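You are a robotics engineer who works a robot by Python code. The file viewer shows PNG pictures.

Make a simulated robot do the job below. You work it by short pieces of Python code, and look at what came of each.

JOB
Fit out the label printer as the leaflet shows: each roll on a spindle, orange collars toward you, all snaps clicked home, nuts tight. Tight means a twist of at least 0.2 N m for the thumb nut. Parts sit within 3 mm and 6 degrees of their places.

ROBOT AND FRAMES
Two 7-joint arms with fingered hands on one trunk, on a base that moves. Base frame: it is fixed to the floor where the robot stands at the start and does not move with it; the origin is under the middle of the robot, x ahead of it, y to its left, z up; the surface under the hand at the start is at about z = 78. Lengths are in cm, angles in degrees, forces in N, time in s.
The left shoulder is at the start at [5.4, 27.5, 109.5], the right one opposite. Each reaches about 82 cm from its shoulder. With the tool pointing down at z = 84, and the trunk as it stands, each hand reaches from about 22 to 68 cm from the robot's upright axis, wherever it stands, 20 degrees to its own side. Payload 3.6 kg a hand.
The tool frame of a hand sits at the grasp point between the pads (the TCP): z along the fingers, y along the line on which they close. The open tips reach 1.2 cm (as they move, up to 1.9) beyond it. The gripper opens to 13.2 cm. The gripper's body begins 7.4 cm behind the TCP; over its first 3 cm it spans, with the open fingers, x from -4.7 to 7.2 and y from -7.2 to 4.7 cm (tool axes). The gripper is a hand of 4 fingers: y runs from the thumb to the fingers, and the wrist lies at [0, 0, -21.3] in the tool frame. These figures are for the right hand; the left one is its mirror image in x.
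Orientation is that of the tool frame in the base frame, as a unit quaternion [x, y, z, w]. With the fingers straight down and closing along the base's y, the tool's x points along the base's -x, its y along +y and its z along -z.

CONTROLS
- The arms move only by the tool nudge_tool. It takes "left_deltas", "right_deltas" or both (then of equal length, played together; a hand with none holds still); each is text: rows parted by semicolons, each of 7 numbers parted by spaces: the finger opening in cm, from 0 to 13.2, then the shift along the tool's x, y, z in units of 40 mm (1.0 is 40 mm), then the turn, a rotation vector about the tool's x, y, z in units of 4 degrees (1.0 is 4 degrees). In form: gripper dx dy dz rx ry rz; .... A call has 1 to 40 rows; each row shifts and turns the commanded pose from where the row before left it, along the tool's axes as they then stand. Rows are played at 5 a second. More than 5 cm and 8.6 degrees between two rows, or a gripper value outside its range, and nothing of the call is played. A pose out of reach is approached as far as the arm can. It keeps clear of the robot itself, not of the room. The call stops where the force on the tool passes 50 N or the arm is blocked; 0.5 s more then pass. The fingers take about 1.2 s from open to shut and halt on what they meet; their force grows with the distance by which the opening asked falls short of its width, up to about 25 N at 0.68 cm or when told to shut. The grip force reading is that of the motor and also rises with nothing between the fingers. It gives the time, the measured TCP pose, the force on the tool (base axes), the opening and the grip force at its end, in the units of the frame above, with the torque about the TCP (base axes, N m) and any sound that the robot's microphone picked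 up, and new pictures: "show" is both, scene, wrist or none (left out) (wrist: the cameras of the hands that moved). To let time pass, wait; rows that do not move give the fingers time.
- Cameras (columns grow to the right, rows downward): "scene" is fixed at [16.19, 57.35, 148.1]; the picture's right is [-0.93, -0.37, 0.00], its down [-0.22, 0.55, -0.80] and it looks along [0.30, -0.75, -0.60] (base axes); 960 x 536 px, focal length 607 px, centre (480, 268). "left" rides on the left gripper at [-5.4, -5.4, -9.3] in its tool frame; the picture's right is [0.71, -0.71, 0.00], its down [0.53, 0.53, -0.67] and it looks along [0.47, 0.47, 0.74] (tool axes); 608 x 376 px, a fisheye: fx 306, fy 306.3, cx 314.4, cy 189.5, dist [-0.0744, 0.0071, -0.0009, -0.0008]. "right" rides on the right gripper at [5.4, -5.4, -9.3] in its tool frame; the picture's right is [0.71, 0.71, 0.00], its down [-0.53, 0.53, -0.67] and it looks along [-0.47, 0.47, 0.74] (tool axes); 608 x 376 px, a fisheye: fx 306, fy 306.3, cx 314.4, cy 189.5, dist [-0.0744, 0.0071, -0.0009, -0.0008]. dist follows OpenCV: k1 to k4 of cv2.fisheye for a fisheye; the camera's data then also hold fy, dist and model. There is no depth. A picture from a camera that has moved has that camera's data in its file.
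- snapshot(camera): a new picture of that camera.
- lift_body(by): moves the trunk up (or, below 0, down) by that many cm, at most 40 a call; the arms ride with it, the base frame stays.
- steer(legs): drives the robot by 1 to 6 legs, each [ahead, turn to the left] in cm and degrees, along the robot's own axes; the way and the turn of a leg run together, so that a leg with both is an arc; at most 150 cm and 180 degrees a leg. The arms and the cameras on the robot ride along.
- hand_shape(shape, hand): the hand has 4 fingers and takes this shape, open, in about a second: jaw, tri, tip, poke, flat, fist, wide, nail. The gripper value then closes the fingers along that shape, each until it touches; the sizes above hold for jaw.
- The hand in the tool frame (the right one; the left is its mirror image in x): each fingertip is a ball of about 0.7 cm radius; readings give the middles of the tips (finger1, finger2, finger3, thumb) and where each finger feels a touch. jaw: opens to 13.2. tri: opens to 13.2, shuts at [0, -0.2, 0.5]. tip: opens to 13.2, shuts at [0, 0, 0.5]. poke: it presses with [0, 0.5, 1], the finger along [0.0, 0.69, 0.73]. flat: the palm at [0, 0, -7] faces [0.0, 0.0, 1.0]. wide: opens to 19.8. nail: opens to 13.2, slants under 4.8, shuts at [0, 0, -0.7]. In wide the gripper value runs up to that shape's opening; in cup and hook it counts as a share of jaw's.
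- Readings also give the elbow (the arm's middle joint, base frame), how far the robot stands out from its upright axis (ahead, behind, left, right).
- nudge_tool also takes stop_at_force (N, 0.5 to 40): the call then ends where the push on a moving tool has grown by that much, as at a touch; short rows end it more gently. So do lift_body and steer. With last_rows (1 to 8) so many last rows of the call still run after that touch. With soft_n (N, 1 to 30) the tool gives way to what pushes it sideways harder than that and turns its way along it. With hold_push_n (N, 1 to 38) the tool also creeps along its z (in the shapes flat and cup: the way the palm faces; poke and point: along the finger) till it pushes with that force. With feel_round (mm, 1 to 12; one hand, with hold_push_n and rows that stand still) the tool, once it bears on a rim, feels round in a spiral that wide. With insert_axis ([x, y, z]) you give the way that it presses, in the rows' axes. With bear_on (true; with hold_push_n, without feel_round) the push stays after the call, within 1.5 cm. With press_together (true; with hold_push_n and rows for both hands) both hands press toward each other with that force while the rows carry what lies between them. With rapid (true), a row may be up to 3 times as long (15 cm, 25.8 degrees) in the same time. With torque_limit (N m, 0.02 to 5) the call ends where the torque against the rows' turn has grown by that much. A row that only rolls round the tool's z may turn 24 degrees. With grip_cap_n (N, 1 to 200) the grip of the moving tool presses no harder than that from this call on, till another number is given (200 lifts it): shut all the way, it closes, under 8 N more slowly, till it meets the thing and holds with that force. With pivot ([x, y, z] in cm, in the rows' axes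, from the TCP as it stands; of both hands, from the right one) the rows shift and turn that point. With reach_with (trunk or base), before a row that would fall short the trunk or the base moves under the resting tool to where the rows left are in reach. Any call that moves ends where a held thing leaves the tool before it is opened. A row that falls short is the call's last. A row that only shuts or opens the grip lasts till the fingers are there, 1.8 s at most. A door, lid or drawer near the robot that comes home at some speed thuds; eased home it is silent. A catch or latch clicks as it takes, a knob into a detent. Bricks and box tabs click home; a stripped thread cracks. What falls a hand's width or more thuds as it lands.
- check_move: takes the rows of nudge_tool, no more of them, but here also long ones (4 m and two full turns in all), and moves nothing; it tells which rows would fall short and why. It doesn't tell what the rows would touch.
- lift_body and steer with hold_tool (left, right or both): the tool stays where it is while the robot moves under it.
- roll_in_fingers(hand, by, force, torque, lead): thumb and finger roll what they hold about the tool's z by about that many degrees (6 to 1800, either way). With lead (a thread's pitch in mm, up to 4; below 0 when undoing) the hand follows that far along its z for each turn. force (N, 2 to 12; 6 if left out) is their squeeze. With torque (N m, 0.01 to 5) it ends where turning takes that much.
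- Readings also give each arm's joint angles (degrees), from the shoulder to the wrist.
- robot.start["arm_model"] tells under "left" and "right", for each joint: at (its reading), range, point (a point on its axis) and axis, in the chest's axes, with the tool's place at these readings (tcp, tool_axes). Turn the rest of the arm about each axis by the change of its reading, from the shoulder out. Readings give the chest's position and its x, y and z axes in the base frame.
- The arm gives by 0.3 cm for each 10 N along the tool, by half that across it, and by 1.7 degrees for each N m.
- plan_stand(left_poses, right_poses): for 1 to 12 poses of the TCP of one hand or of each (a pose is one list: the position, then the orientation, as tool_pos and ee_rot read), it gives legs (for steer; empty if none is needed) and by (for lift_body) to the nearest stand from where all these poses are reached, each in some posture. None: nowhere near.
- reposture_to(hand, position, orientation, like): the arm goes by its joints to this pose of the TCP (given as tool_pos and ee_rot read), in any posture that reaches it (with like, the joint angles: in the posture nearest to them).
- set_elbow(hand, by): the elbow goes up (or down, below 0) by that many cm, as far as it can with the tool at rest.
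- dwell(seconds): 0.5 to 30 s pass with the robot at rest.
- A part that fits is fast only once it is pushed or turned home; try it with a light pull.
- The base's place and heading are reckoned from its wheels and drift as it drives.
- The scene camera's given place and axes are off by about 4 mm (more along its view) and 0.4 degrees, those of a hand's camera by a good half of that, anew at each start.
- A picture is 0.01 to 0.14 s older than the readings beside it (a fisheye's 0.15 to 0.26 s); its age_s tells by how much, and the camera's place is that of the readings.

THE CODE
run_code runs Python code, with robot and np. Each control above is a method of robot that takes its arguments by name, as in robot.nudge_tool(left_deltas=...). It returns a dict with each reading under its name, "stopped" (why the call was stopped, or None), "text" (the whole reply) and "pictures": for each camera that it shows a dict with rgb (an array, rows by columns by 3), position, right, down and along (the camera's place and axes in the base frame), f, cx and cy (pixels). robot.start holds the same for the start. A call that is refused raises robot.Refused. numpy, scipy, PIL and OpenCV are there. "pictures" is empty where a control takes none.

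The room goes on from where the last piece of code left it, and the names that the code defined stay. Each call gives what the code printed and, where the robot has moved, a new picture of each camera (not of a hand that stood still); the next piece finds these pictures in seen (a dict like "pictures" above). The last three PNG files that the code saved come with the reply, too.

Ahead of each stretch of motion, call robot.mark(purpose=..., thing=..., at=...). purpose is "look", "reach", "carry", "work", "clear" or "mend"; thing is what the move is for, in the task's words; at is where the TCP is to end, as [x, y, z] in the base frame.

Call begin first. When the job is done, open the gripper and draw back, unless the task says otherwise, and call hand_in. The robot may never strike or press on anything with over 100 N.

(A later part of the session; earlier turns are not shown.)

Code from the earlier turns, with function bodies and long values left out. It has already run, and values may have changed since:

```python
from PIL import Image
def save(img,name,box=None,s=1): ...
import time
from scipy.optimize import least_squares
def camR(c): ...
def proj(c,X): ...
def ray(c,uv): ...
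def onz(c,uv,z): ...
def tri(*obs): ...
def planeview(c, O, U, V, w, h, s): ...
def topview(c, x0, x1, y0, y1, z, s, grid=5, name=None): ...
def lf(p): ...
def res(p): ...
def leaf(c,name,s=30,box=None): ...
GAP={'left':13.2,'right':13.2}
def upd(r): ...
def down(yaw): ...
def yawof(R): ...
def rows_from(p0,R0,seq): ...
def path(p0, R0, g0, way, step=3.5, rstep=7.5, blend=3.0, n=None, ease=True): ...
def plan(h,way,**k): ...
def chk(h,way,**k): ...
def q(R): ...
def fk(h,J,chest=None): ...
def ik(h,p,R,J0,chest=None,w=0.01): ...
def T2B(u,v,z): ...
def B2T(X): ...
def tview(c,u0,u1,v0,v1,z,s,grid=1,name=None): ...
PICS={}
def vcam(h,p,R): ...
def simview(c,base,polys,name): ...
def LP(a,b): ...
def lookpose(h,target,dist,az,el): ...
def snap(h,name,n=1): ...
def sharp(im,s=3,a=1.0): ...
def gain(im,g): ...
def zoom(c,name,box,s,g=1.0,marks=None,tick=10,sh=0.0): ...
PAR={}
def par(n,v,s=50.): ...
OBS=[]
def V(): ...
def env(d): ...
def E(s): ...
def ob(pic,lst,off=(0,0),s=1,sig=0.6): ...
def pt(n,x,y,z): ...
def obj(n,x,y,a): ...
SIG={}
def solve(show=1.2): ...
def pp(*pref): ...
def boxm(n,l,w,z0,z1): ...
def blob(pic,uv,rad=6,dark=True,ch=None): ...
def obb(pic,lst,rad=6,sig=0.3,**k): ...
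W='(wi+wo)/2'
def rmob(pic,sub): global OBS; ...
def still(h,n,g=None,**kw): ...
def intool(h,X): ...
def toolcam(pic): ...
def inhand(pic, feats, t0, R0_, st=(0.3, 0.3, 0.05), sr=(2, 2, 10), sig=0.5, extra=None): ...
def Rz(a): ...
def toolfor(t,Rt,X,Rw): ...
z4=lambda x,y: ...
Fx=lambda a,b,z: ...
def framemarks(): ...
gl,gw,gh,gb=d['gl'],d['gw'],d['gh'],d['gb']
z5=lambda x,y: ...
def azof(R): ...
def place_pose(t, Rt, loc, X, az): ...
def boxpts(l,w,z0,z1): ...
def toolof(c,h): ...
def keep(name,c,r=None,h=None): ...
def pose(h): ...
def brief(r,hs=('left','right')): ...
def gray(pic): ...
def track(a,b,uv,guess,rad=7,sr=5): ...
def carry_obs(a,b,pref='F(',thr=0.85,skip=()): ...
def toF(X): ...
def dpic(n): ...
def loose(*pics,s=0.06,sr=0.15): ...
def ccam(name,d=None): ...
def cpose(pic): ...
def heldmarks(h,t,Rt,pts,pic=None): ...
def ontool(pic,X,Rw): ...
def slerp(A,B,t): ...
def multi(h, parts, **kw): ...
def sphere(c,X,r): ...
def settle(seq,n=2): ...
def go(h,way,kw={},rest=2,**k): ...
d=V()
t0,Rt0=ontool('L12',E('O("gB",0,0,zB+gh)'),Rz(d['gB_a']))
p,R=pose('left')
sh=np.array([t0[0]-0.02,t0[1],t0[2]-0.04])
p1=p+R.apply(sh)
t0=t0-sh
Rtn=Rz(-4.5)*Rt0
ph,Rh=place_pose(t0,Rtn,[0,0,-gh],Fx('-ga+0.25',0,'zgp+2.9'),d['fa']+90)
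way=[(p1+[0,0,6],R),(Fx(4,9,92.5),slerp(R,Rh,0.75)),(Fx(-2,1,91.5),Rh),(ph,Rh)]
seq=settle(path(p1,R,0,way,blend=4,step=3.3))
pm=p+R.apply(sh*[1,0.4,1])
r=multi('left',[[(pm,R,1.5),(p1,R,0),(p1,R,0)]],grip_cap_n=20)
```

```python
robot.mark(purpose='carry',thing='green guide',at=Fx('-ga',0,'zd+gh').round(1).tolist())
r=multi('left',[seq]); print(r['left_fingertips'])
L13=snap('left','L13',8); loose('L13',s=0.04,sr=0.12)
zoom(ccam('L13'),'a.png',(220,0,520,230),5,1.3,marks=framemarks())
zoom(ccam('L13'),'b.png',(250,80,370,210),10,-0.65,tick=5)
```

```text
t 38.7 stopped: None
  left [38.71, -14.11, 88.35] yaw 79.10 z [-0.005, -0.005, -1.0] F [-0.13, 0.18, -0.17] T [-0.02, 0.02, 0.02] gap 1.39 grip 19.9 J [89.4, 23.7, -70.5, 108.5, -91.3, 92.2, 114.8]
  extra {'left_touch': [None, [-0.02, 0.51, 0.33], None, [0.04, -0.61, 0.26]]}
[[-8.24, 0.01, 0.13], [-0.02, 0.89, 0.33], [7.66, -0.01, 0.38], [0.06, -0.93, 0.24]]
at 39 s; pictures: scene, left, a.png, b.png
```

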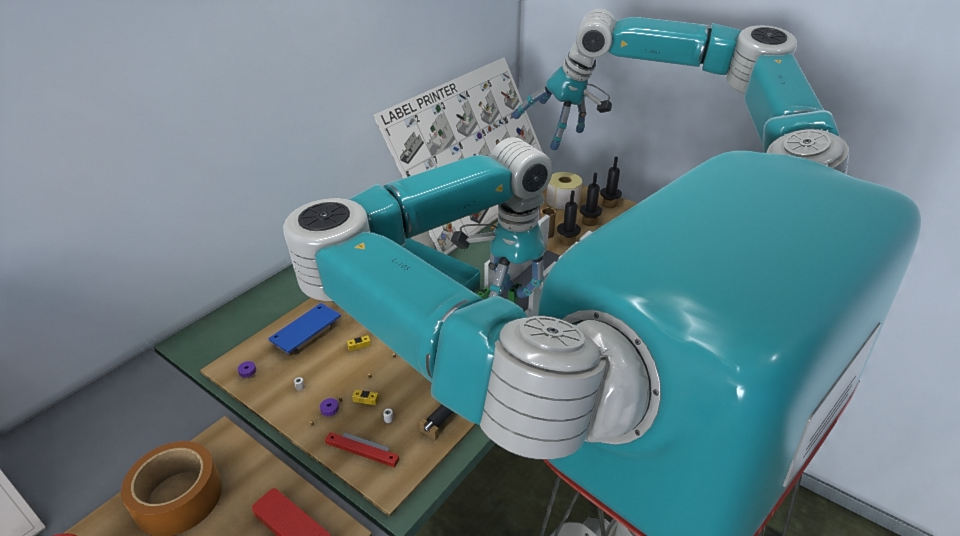

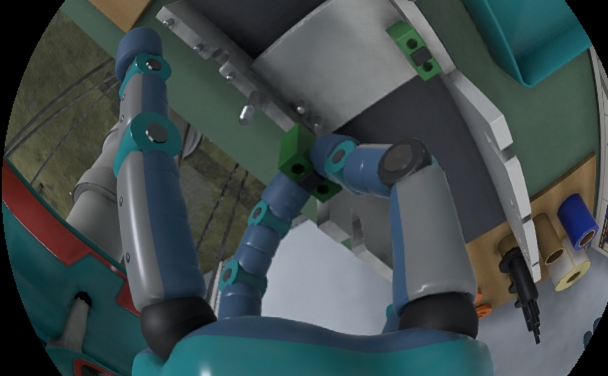

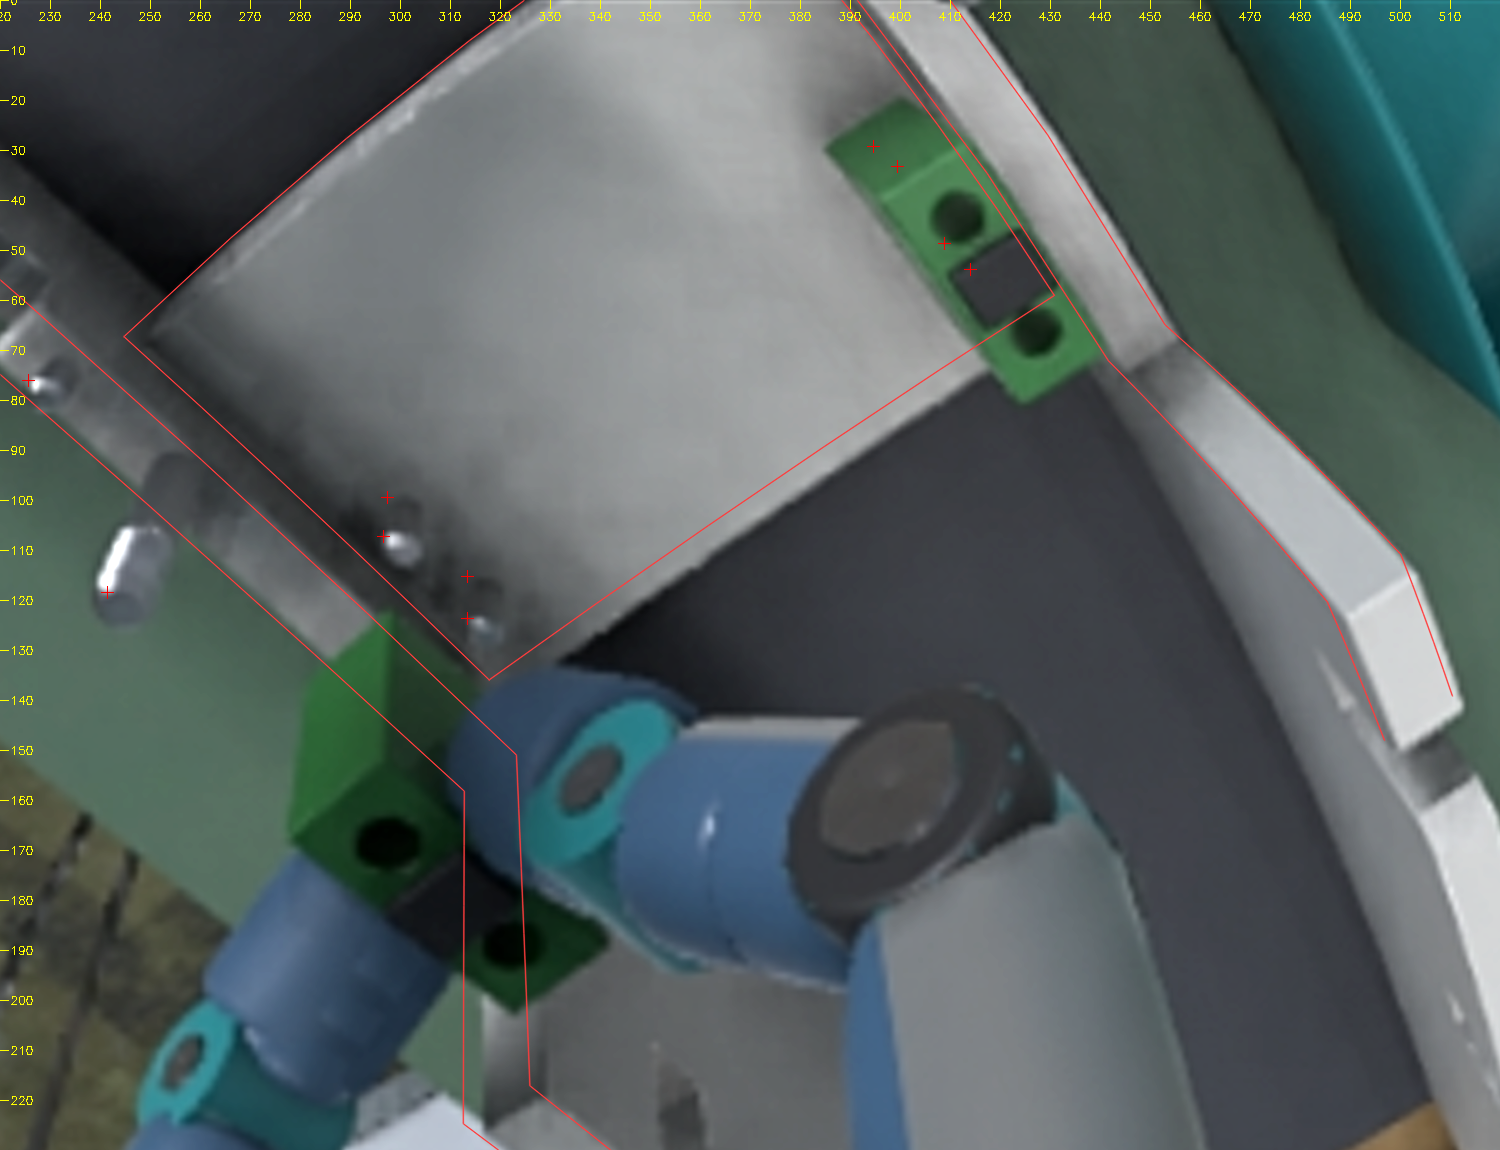

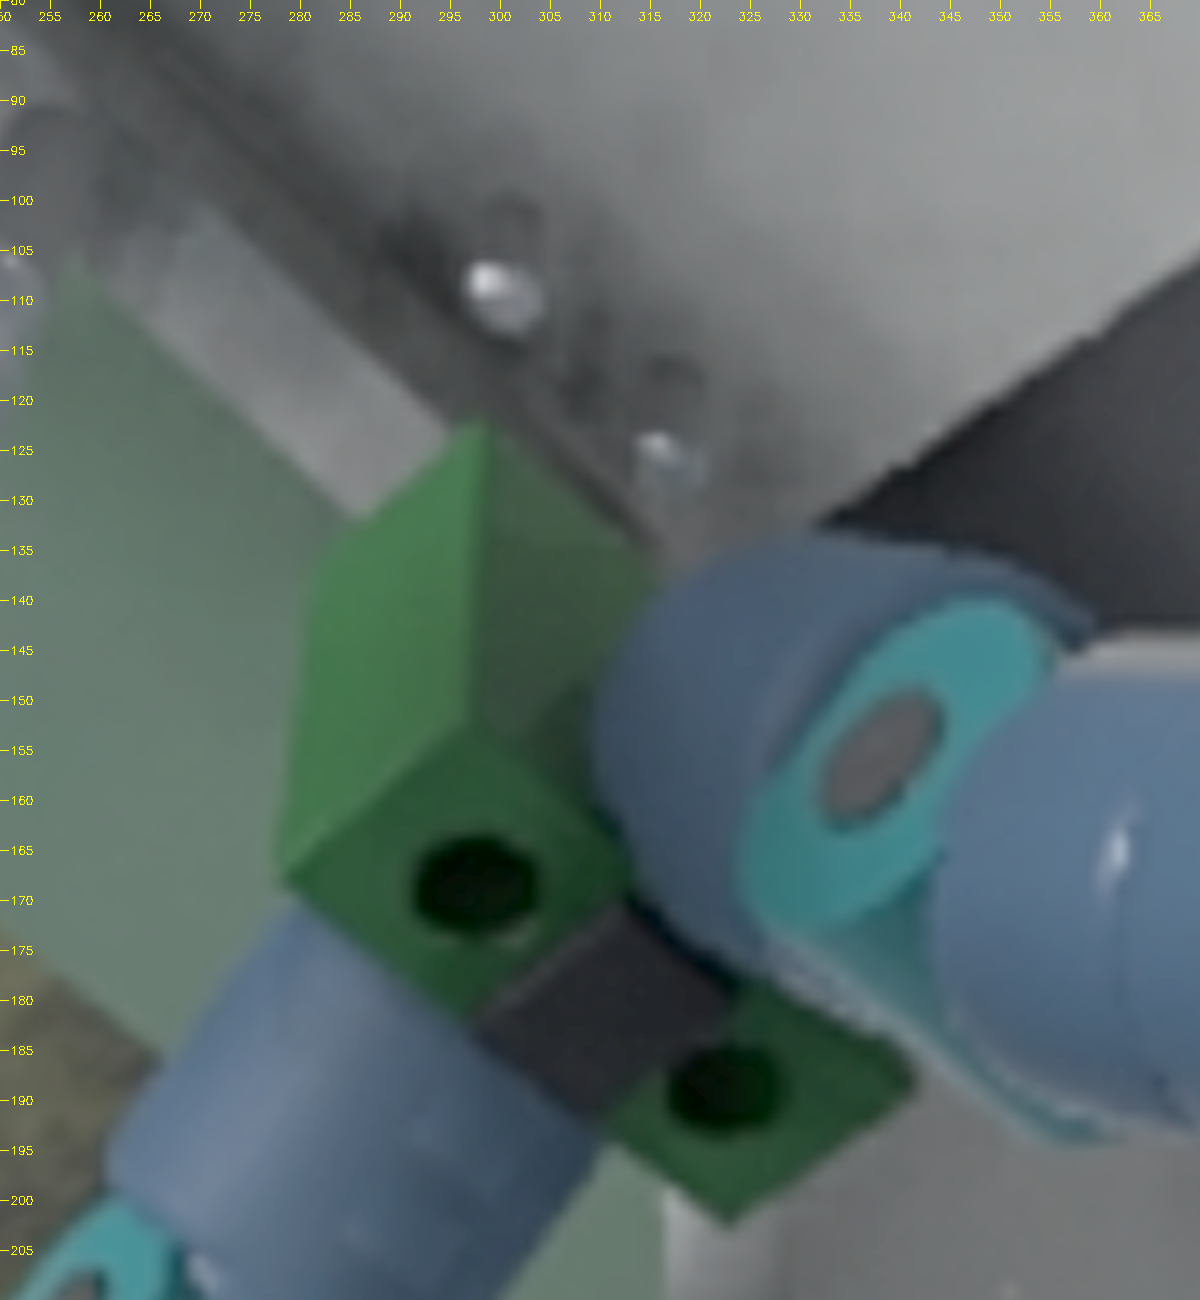

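```python
zoom(ccam('L13'),'a.png',(150,0,300,135),9,-0.7,tick=10)
zoom(ccam('L13'),'b.png',(440,140,608,360),6,-0.7,tick=10)
```

```text
at 39 s; pictures: a.png, b.png
```

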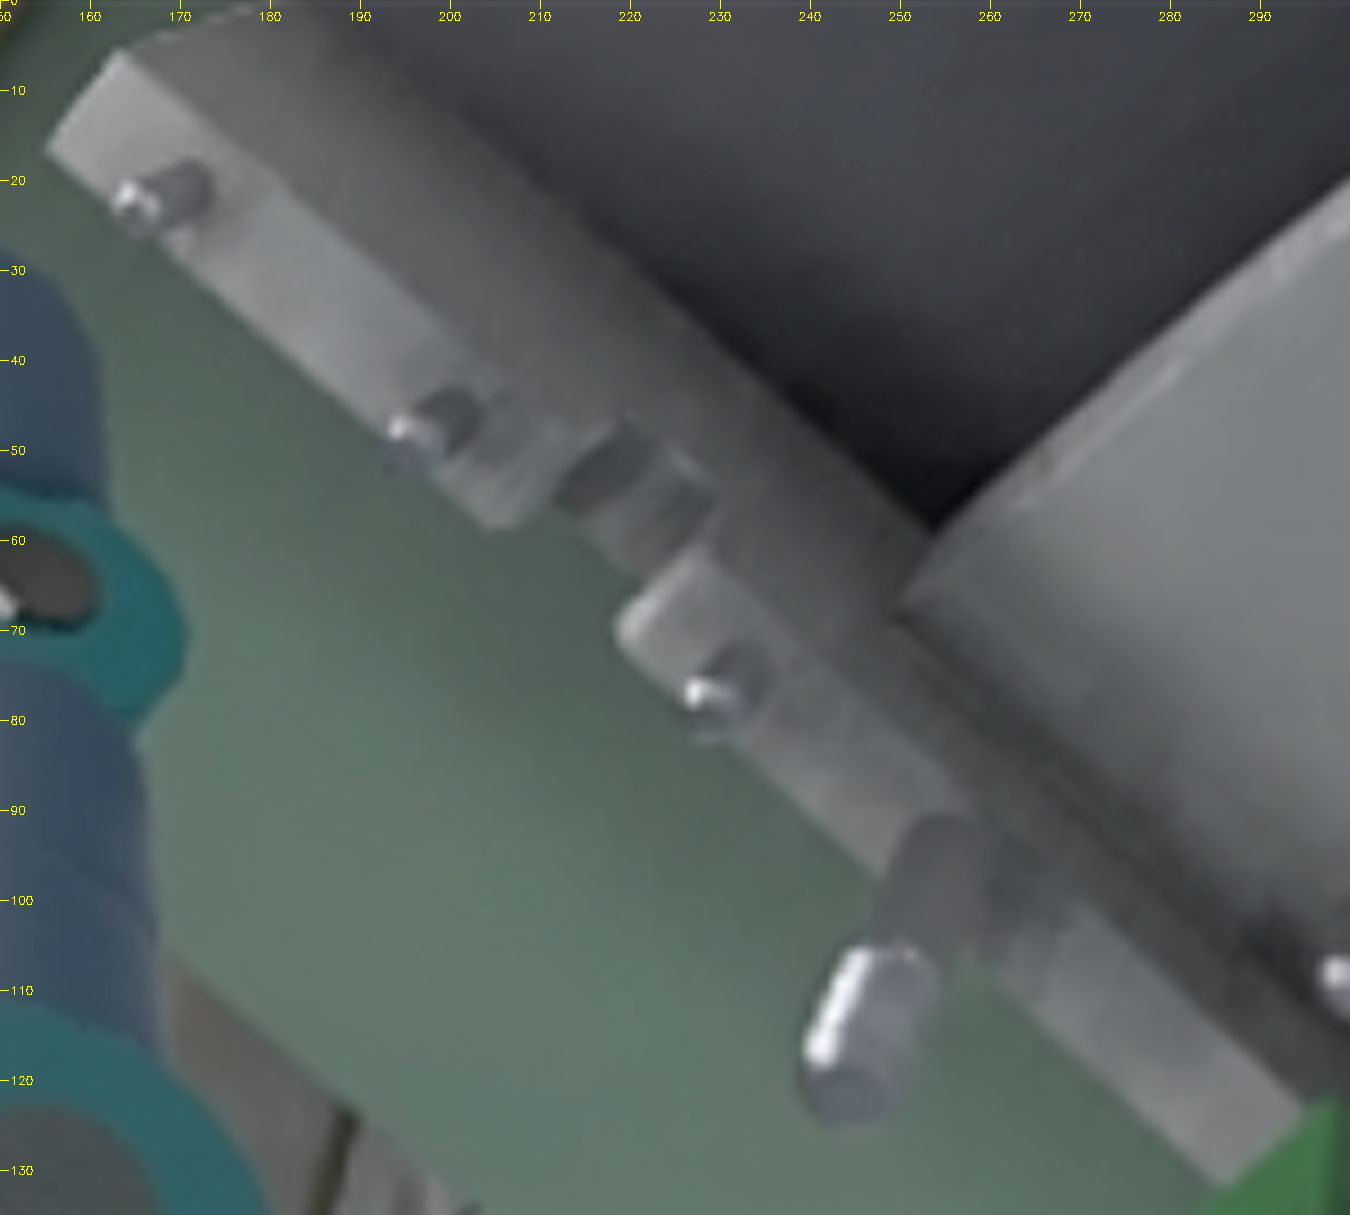

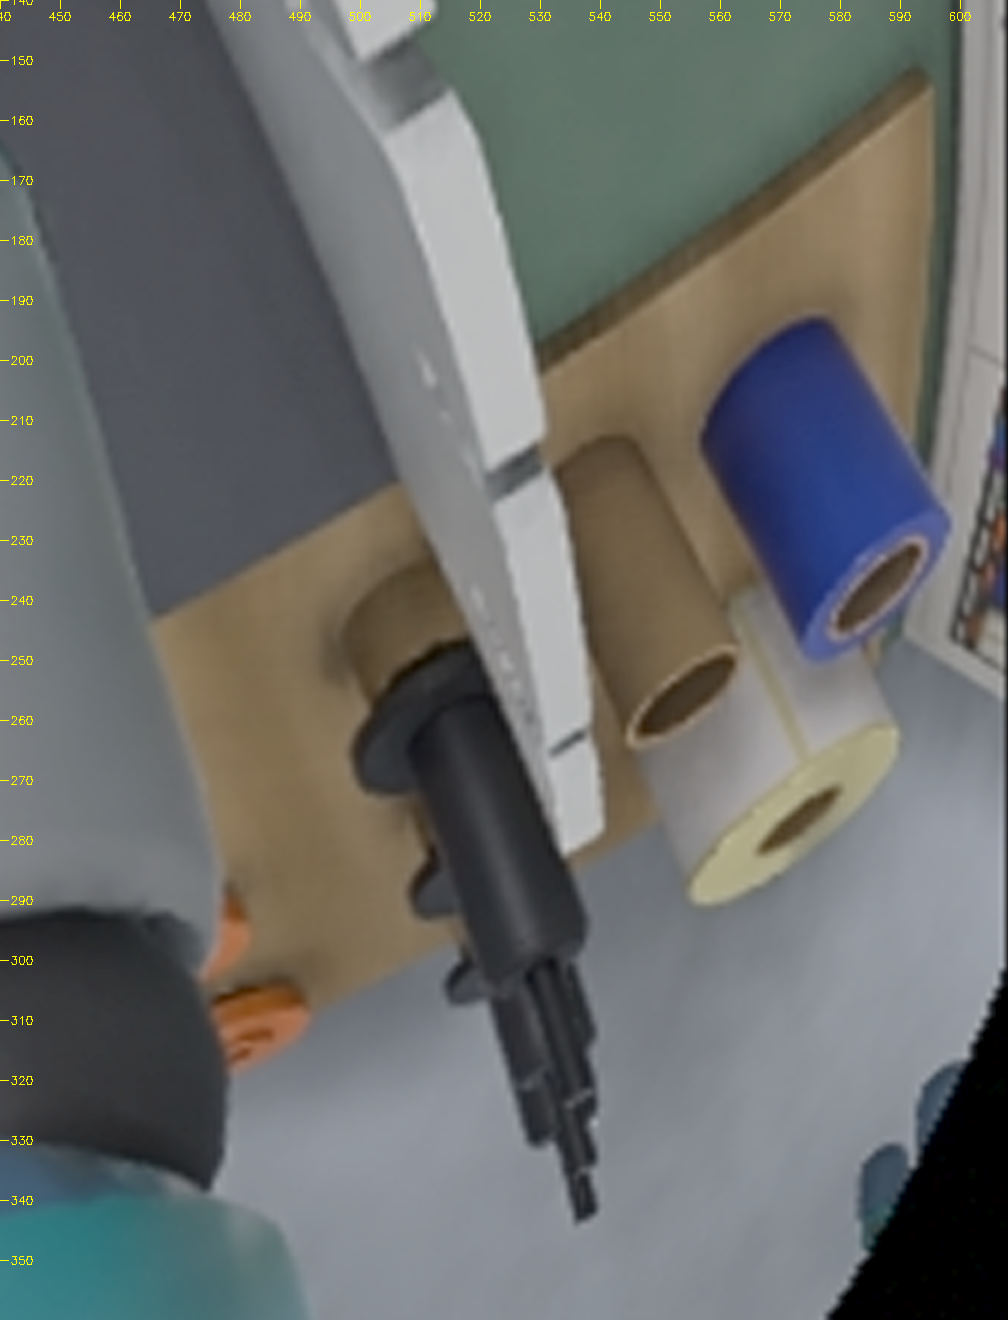

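```python
loose('L1','L2','L3','L4','L5','L6','L7','L8','L9','L10',s=0.07,sr=0.15)
ob('L13',[('F(-ga,gb,zd)',(301.4,102.0)),('F(-ga,-gb,zd)',(317.3,118.2)),('F(-ga,gb,zgp)',(300.3,109.8)),('F(-ga,-gb,zgp)',(317.1,126.5))],sig=0.45)
ob('L13',[('F(-wi,bF,zl)',(121,48)),('F(-wo,bF,zl)',(43,150)),(f'F(-{W},bR,zwp)',(142,211)),(f'F(-{W},bR,zl)',(185,186)),(f'F(-{W},bY0,zwp)',(414,443)),(f'F(-{W},bY0,zl)',(454,413)),(f'F(-{W},bY1,zwp)',(712,709)),(f'F(-{W},bY1,zl)',(742,673)),(f'F(-{W},bS,zS2)',(842,1097)),(f'F(-{W},bS,zl)',(941,855)),('F(-wi,bD0,zd)',(897,606))],(150,0),9)
ob('L13',[('F(wi,bT,zt)',(1345,616)),('F(wo,bT,zt)',(1413,571)),('F(wo,bT,zl)',(1180,340)),('F(wi,bT,zl)',(1115,378))],(220,0),5)
par('gAa',3.4,0.3);par('gAb',0,0.3);par('gAz',0,0.3)
obb('L13',[('F(gAa,gAb+gb,zd+gh+gAz)',(411.6,43.4)),('F(gAa,gAb-gb,zd+gh+gAz)',(427.2,66.3))],rad=8)
ob('L13',[('F(gAa-gw,gAb+gl,zd+gAz)',(823,150)),('F(gAa-gw,gAb-gl,zd+gh+gAz)',(1023,405))],(220,0),5)
for n in ('L8','L9'):
    for s in ('+','-'):
        u=blob(n,proj(ccam(n),Fx('ga+0.12',s+'gb','zd+gh')),8)[0]; ob(n,[(f'F(gAa,gAb{s}gb,zd+gh+gAz)',u)],sig=0.5)
solve(); pp('f','zd','zl','zg','zB','left','L13','gAa','gAb','gAz','ga','gb','wi','wo','b'); d=V()
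gl,gw,gh,gb=d['gl'],d['gw'],d['gh'],d['gb']
t0,Rt0=ontool('L12',E('O("gB",0,0,zB+gh)'),Rz(d['gB_a'])); t0=t0-sh; print(t0)
z5=lambda x,y:(250+x/10,80+y/10)
feats=[((gb,0,0),blob('L13',z5(476,886),8.5)[0],0.3),((-gb,0,0),blob('L13',z5(725,1088),8)[0],0.4),((gl,-gw,-gh),z5(489,410),0.5),((-gl,gw,0),z5(727,1232),0.6),((gl,gw,0),z5(270,880),0.6),((gl,gw,-gh),z5(320,553),0.7),((gl,-gw,0),z5(470,722),0.6),((-gl,-gw,0),z5(922,1083),0.6)]
tg,Rg=inhand('L13',feats,t0+[0,0,-0.05],Rt0,st=(.3,.3,.08),sr=(2,2,10))
for s in (1,-1): print(toF(heldmarks('left',tg,Rg,[s*gb,0,-gh],'L13')))
```

```text
F(gAa,gAb+gb,zd+gh+gAz) [411.67  43.62] dia cm 0.48
F(gAa,gAb-gb,zd+gh+gAz) [426.97  66.1 ] dia cm 0.39
rms 0.37 n 286
    L1 F(-(wi+wo)/2,bY0,zwp) [-0.   1.4]
    L13 F(-wi,bD0,zd) [-1.3  2.1]
    L13 F(wi,bT,zl) [ 1.2 -0.7]
    L5 F(ga,-gb,zd) [1.  0.1]
    L5 F(-(wi+wo)/2,bS,zl) [1.  0.8]
    L5 F(-wi,bD0,zd) [ 0.9 -1.2]
    L8 F(gAa,gAb+gb,zd+gh+gAz) [1.  0.9]
    R0 F(-(wi+wo)/2,bY0,zwp) [0.4 1.6]
    R0 F((wi+wo)/2,bY0,zwp) [0.2 1.3]
left_tx=0.17±0.03; left_rx=-0.04±0.07; left_ty=-0.12±0.09; left_ry=0.05±0.09; left_tz=-0.06±0.10; left_rz=-0.07±0.09; fx=41.67±0.03; fy=-14.99±0.03; fa=-15.00±0.11; wi=4.13±0.01; wo=4.94±0.01; zl=83.01±0.14; zd=81.96±0.14; bF=10.36±0.03; bD0=4.16±0.03; bD1=-1.93±0.03; bT=-2.40±0.02; bS=2.98±0.02; ga=3.38±0.01; gb=0.69±0.00; zgp=82.96±0.14; bR=9.37±0.03; bY0=7.09±0.02; bY1=4.69±0.02; zB=78.91±0.14; bp_x=72.32±0.08; bp_y=-1.07±0.05; bp_a=75.06±0.36; bs1=-4.73±0.04; bs2=-10.75±0.06; bs3=-17.90±2.00; L13_dx=-0.00±0.04; L13_wx=0.19±0.15; L13_dy=0.05±0.04; L13_wy=-0.04±0.11; L13_dz=-0.00±0.03; L13_wz=0.05±0.09; gAa=3.42±0.02; gAb=-0.01±0.01; gAz=0.11±0.04
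[-0.03  0.02  0.1 ]
in hand t [-0.01 -0.04 -0.09] d [ 0.02 -0.06 -0.14] drot [-0.03 -0.38 -7.24] sig [0.03 0.03 0.05 0.57 0.49 0.51] res [[0.2, 0.2], [0.2, -0.4], [0.1, 0.2], [-0.4, -1.0], [0.2, -0.2], [0.1, 0.5], [-0.5, -0.3], [-0.6, 0.8]]
[-3.11  0.83 86.13]
[-3.04 -0.54 86.13]
at 39 s; pictures: none, as the robot has not moved
```

```python
pc,Rc=cpose('L13'); p,R=pose('left')
Rf=down(78.3); X=Fx('-ga',0,'zd'); pf=X-Rf.apply(tg+Rg.apply([0,0,-gh]))-(pc-p); print(pf)
r=go('left',[(pf+[0,0,2.2],Rf),(pf+[0,0,1.5],Rf)],step=1.0,blend=0.4)
L14=snap('left','L14',8); loose('L14',s=0.05,sr=0.12); carry_obs('L13','L14',thr=0.85,skip=(',zd)','F(-ga'))
solve(9); pp('L14'); d=V()
for s in (1,-1): print(toF(heldmarks('left',tg,Rg,[s*gb,0,-gh],'L14')))
zoom(ccam('L14'),'a.png',(140,20,480,230),4.5,1.3,marks=framemarks()+[heldmarks('left',tg,Rg,b,'L14') for b in boxpts(gl,gw,-gh,0)])
```

```text
[ 38.37 -14.17  84.19]
t 40.2 stopped: None
  left [38.39, -14.12, 85.61] yaw 78.31 z [0.0, 0.006, -1.0] F [0.13, 0.16, -0.02] T [-0.02, 0.0, -0.04] gap 1.39 grip 19.9 J [87.4, 22.3, -73.3, 108.0, -94.3, 90.6, 114.2]
  extra {'left_touch': [None, [0.0, 0.56, 0.3], None, [0.02, -0.58, 0.24]]}
tracked 14
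rms 0.39 n 300
L14_dx=0.01±0.03; L14_wx=0.05±0.11; L14_dy=-0.00±0.03; L14_wy=-0.10±0.12; L14_dz=-0.05±0.03; L14_wz=0.03±0.09
[-3.37  0.71 83.35]
[-3.32 -0.66 83.34]
at 40 s; pictures: scene, left, a.png
```

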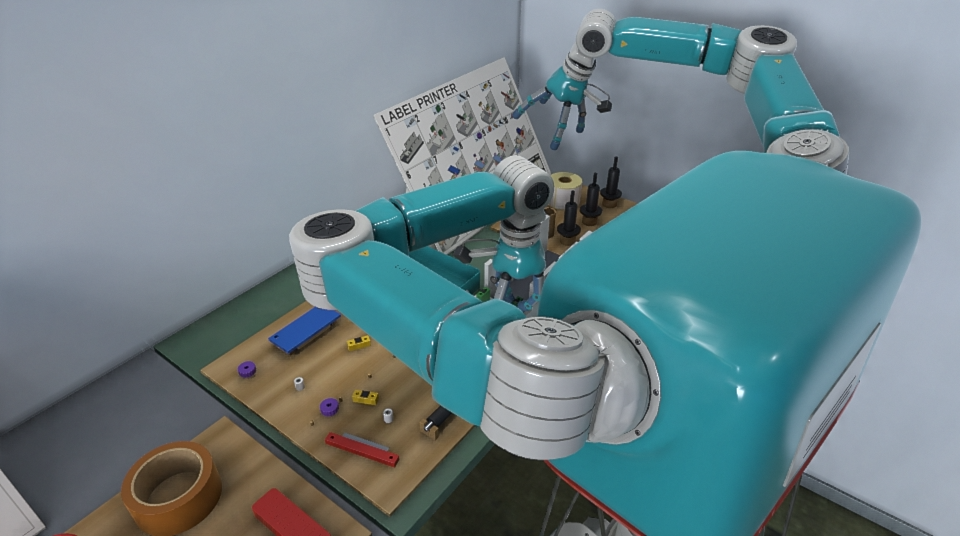

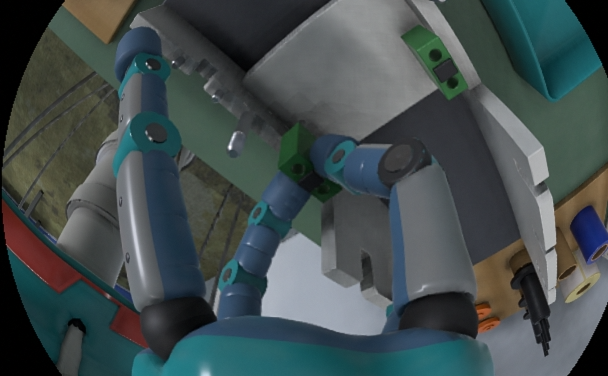

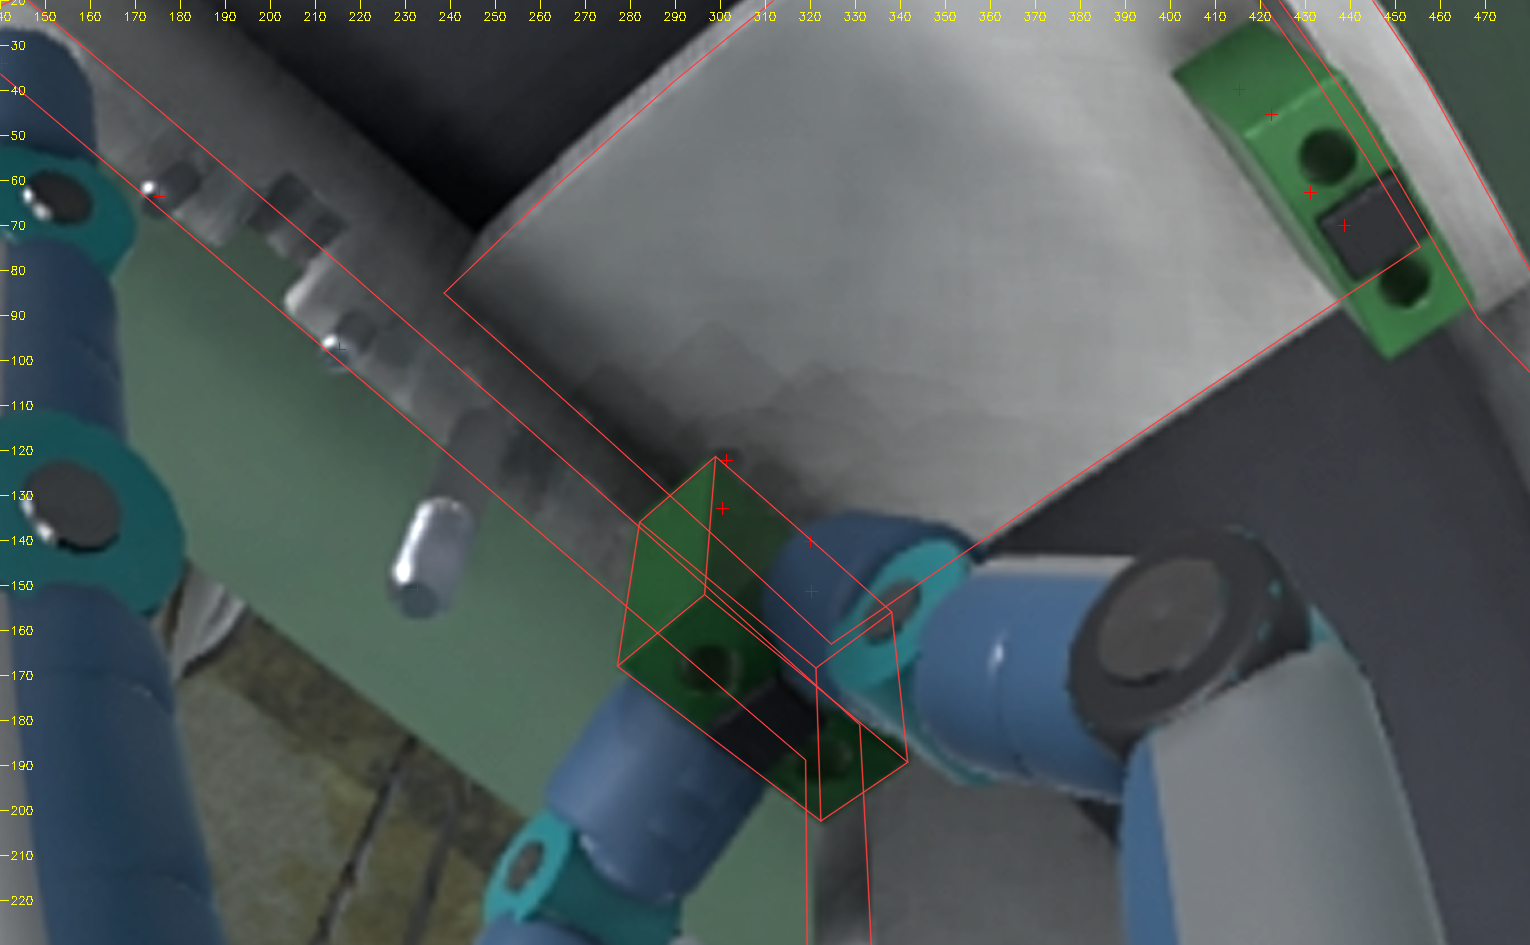

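```python
robot.mark(purpose='work',thing='green guide',at=pf.round(1).tolist())
r=still('left',9,hold_push_n=13,soft_n=3); print(r['left_contact_force'],pf)
```

```text
t 42.2 stopped: None
  left [38.31, -14.24, 84.12] yaw 78.33 z [0.003, 0.002, -1.0] F [-0.36, -0.22, 7.67] T [-0.01, -0.02, 0.02] gap 1.42 grip 20.1 J [86.1, 21.8, -74.8, 107.7, -96.4, 89.4, 114.1]
  extra {'left_touch': [None, [0.01, 0.61, 0.18], None, [0.03, -0.53, 0.3]], 'heard': 'snap'}
[0.1, 0.6, 14.1] [ 38.37 -14.17  84.19]
at 42 s; pictures: scene, left
```

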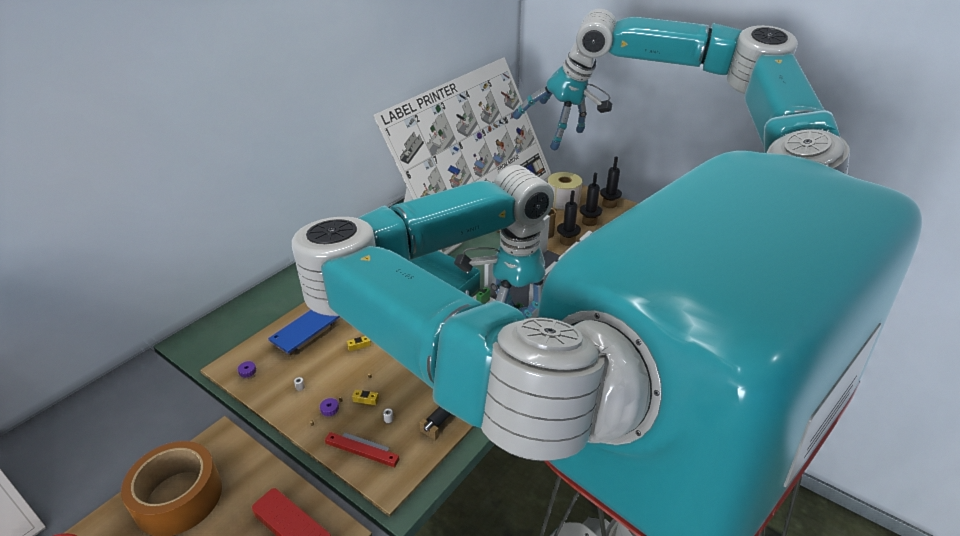

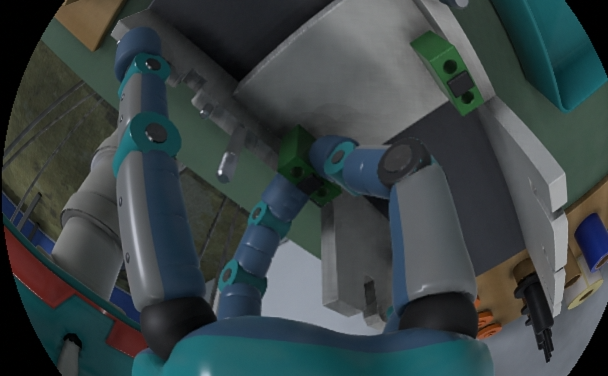

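```python
def pull(h,dist=1.0,n=4):
    r=upd(robot.nudge_tool(**{h+'_deltas':';'.join([f'{GAP[h]} 0 0 {-dist/4/n:.4f} 0 0 0']*n+[f'{GAP[h]} 0 0 0 0 0 0']*3)})); brief(r,(h,)); return r
r=pull('left',1.0)
a=zoom(ccam('L1'),None,(245,180,315,250),10,-0.7,tick=10); b=zoom(ccam('L0'),None,(215,58,315,128),10,-0.7)
Image.fromarray(np.hstack([a,b])).save('a.png')
a=zoom(ccam('L5'),None,(490,120,570,215),9,-0.7); b=zoom(ccam('L11'),None,(500,170,595,265),9,-0.7)
Image.fromarray(np.hstack([a,b])).save('b.png')
```

```text
t 43.7 stopped: None
  left [38.43, -14.12, 84.37] yaw 78.41 z [0.002, 0.006, -1.0] F [-0.59, -2.38, -6.55] T [-0.01, 0.0, 0.01] gap 1.33 grip 20.7 J [86.4, 21.9, -74.5, 107.8, -95.7, 89.7, 114.2]
  extra {'left_touch': [None, [0.04, 0.61, 0.34], None, [0.0, -0.54, 0.34]]}
at 44 s; pictures: scene, a.png, b.png
```

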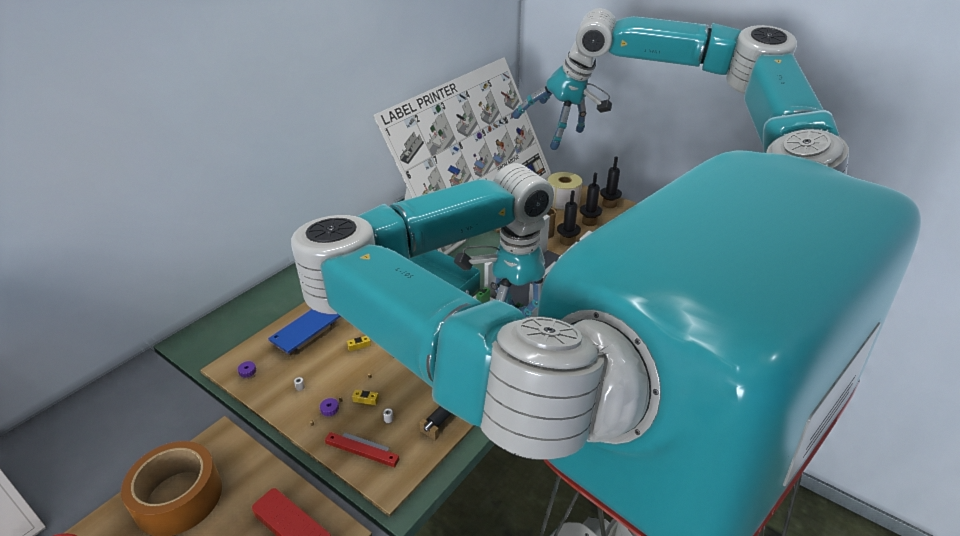

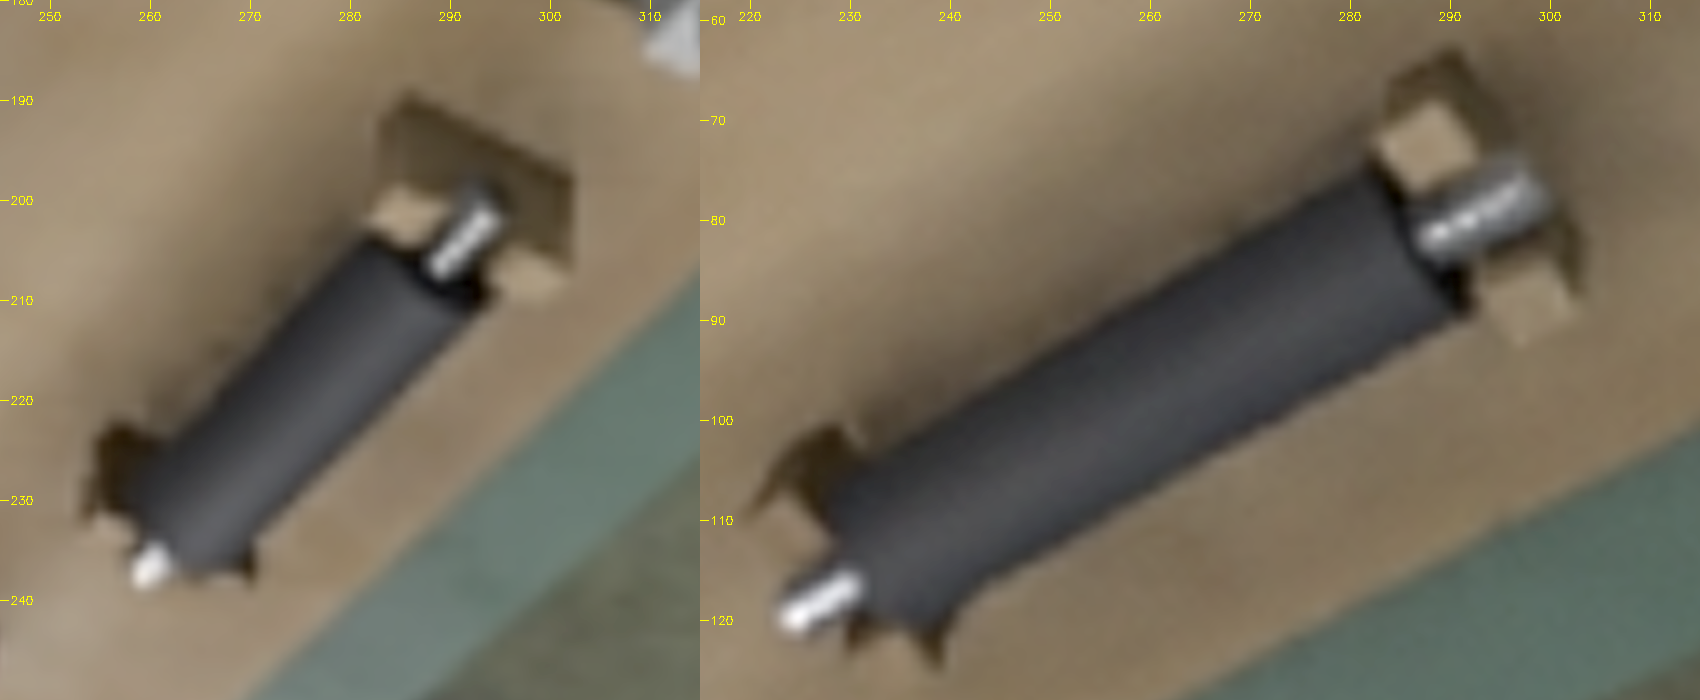

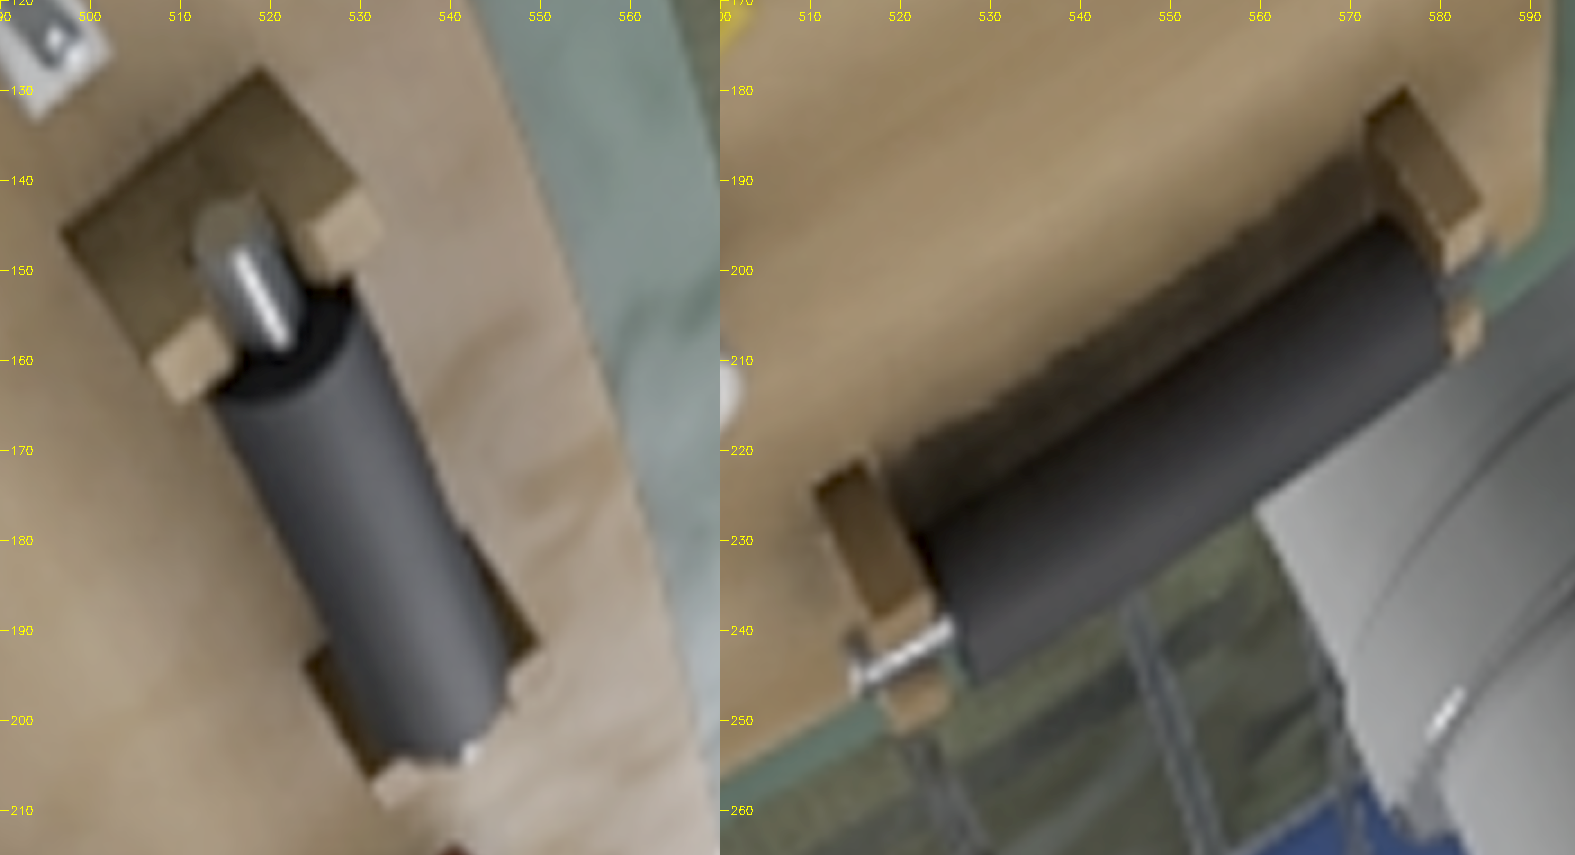

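```python
GEN=[]
def solve(show=1.2,only=None):
    names=[n for n in PAR if only is None or any(n.startswith(o) for o in only)]; base=V()
    x0=np.array([PAR[n][0] for n in names]); m=np.array([PAR[n][1] for n in names]); sg=np.array([PAR[n][2] for n in names])
    pics=sorted({o[0] for o in OBS}|{g[0] for g in GEN}); grp={p:[o for o in OBS if o[0]==p] for p in pics}; gg={p:[g for g in GEN if g[0]==p] for p in pics}
    UV={p:np.array([o[2] for o in grp[p]]) for p in pics}; SG={p:np.array([o[3] for o in grp[p]])[:,None] for p in pics}
    def block(p,d,e,raw=False):
        c=ccam(p,d); out=[]; rr=[]
        if grp[p]:
            r=proj(c,np.array([eval(o[4],e) for o in grp[p]]))-UV[p]; out.append((r/SG[p]).ravel()); rr+=list(zip(grp[p],r))
        for g in gg[p]:
            r=g[2](c,e); out.append(r/g[3]); rr.append(((g[0],g[1],None,g[3]),r/np.sqrt(max(len(r)/2,1))))
        return rr if raw else np.concatenate(out)
    def mk(x): d=dict(base); d.update(zip(names,x)); return d,env(d)
    def f(x):
        d,e=mk(x); return np.concatenate([block(p,d,e) for p in pics]+[(x-m)/sg])
    def jac(x):
        d,e=mk(x); b0=[block(p,d,e) for p in pics]; off=np.cumsum([0]+[len(b) for b in b0]); J=np.zeros((off[-1]+len(x),len(x)))
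        for i,n in enumerate(names):
            xx=x.copy(); xx[i]+=1e-4; d,e=mk(xx); own=n.rsplit('_',1)[0]
            for k,p in enumerate(pics):
                if own in PICS and own!=p: continue
                J[off[k]:off[k+1],i]=(block(p,d,e)-b0[k])/1e-4
            J[off[-1]+i,i]=1/sg[i]
        return J
    s=least_squares(f,x0,jac=jac,loss='soft_l1',f_scale=2,x_scale='jac',max_nfev=12,ftol=1e-5)
    C=np.linalg.pinv(s.jac.T@s.jac)
    for i,n in enumerate(names): PAR[n][0]=s.x[i]; SIG[n]=np.sqrt(C[i,i])
    d,e=mk(s.x); rr=[a for p in pics for a in block(p,d,e,True)]; print('rms',np.sqrt(np.mean([r@r for o,r in rr])/2).round(2),'n',len(rr))
    for o,r in rr:
        if np.linalg.norm(r)>show*o[3]/0.6: print('   ',o[0],o[1],r.round(1))
def sil(pic,A,B,rad,pts,off=(0,0),s=1,sig=0.6):
    uv=np.array(off)+np.array(pts,float)/s; cA,cB,cr=[compile(x,'e','eval') for x in (A,B,rad)]
    def fn(c,e):
        a,b,r=eval(cA,e),eval(cB,e),eval(cr,e); D=ray(c,uv); ax=(b-a)/np.linalg.norm(b-a); n=np.cross(D,ax); nn=np.linalg.norm(n,axis=1); n/=nn[:,None]
        v=a-c['position']; t=np.abs(np.einsum('ij,ij->i',np.cross(v,ax)[None,:].repeat(len(D),0),n))/nn
        return (np.abs(n@v)-r)/t*c['f']
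    GEN.append((pic,'sil '+A,fn,sig))
obj('ro',41.3,7,75);par('zro',80.8,1);par('ror',0.8,0.3);par('rol',3.7,1);par('roL',5.2,1)
A,B='O("ro",-1,0,zro)','O("ro",1,0,zro)'
sil('L1',A,B,'ror',[(360,245),(165,445),(490,310),(260,540)],(245,180),10); ob('L1',[('O("ro",-roL,0,zro)',(483,200))],(245,180),10,1)
sil('L0',A,B,'ror',[(665,172),(165,455),(770,318),(275,592)],(215,58),10); ob('L0',[('O("ro",-roL,0,zro)',(832,183)),('O("ro",roL,0,zro)',(85,615))],(215,58),10,1)
sil('L5',A,B,'ror',[(210,395),(330,645),(355,285),(465,535)],(490,120),9); ob('L5',[('O("ro",-roL,0,zro)',(228,228)),('O("ro",-rol,0,zro)',(278,338))],(490,120),9,1)
sil('L11',A,B,'ror',[(205,512),(655,222),(255,685),(730,378)],(500,170),9); ob('L11',[('O("ro",roL,0,zro)',(132,665)),('O("ro",rol,0,zro)',(225,600))],(500,170),9,1)
ob('S1',[('O("ro",roL,0,zro)',(1270,872))],(230,295),6.5,1)
pt('trR',52,-27,82);pt('trL',55,-9,82)
ob('S3',[('Q("trR")',(479,270)),('Q("trL")',(412,324))],sig=1.5);ob('R0',[('Q("trR")',(300,114)),('Q("trL")',(351,191))],sig=1.5);ob('L13',[('Q("trR")',(524,84))],sig=2);ob('L1',[('Q("trL")',(207,130))],sig=2)
t=time.time(); solve(1.8); print(time.time()-t); pp('ro','zro','tr')
print(toF(E('O("ro",0,0,zro)')),toF(E('Q("trR")')),toF(E('Q("trL")')))
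zoom(ccam('S4'),'a.png',(380,240,520,350),9,1.3,marks=[E('Q("trR")'),E('Q("trL")')])
```

```text
rms 0.4 n 318
    L13 F(-wi,bD0,zd) [-1.4  2.1]
3.83587384223938
ro_x=41.72±0.04; ro_y=6.13±0.06; ro_a=74.35±0.36; zro=80.45±0.15; ror=0.98±0.02; rol=3.42±0.10; roL=4.87±0.06; trR_x=48.92±0.14; trR_y=-23.97±0.19; trR_z=81.95±0.27; trL_x=53.55±0.17; trL_y=-6.49±0.19; trL_z=81.91±0.27
[-5.43 20.42 80.45] [ 9.34 -6.79 81.95] [ 9.27 11.3  81.91]
at 44 s; pictures: a.png
```

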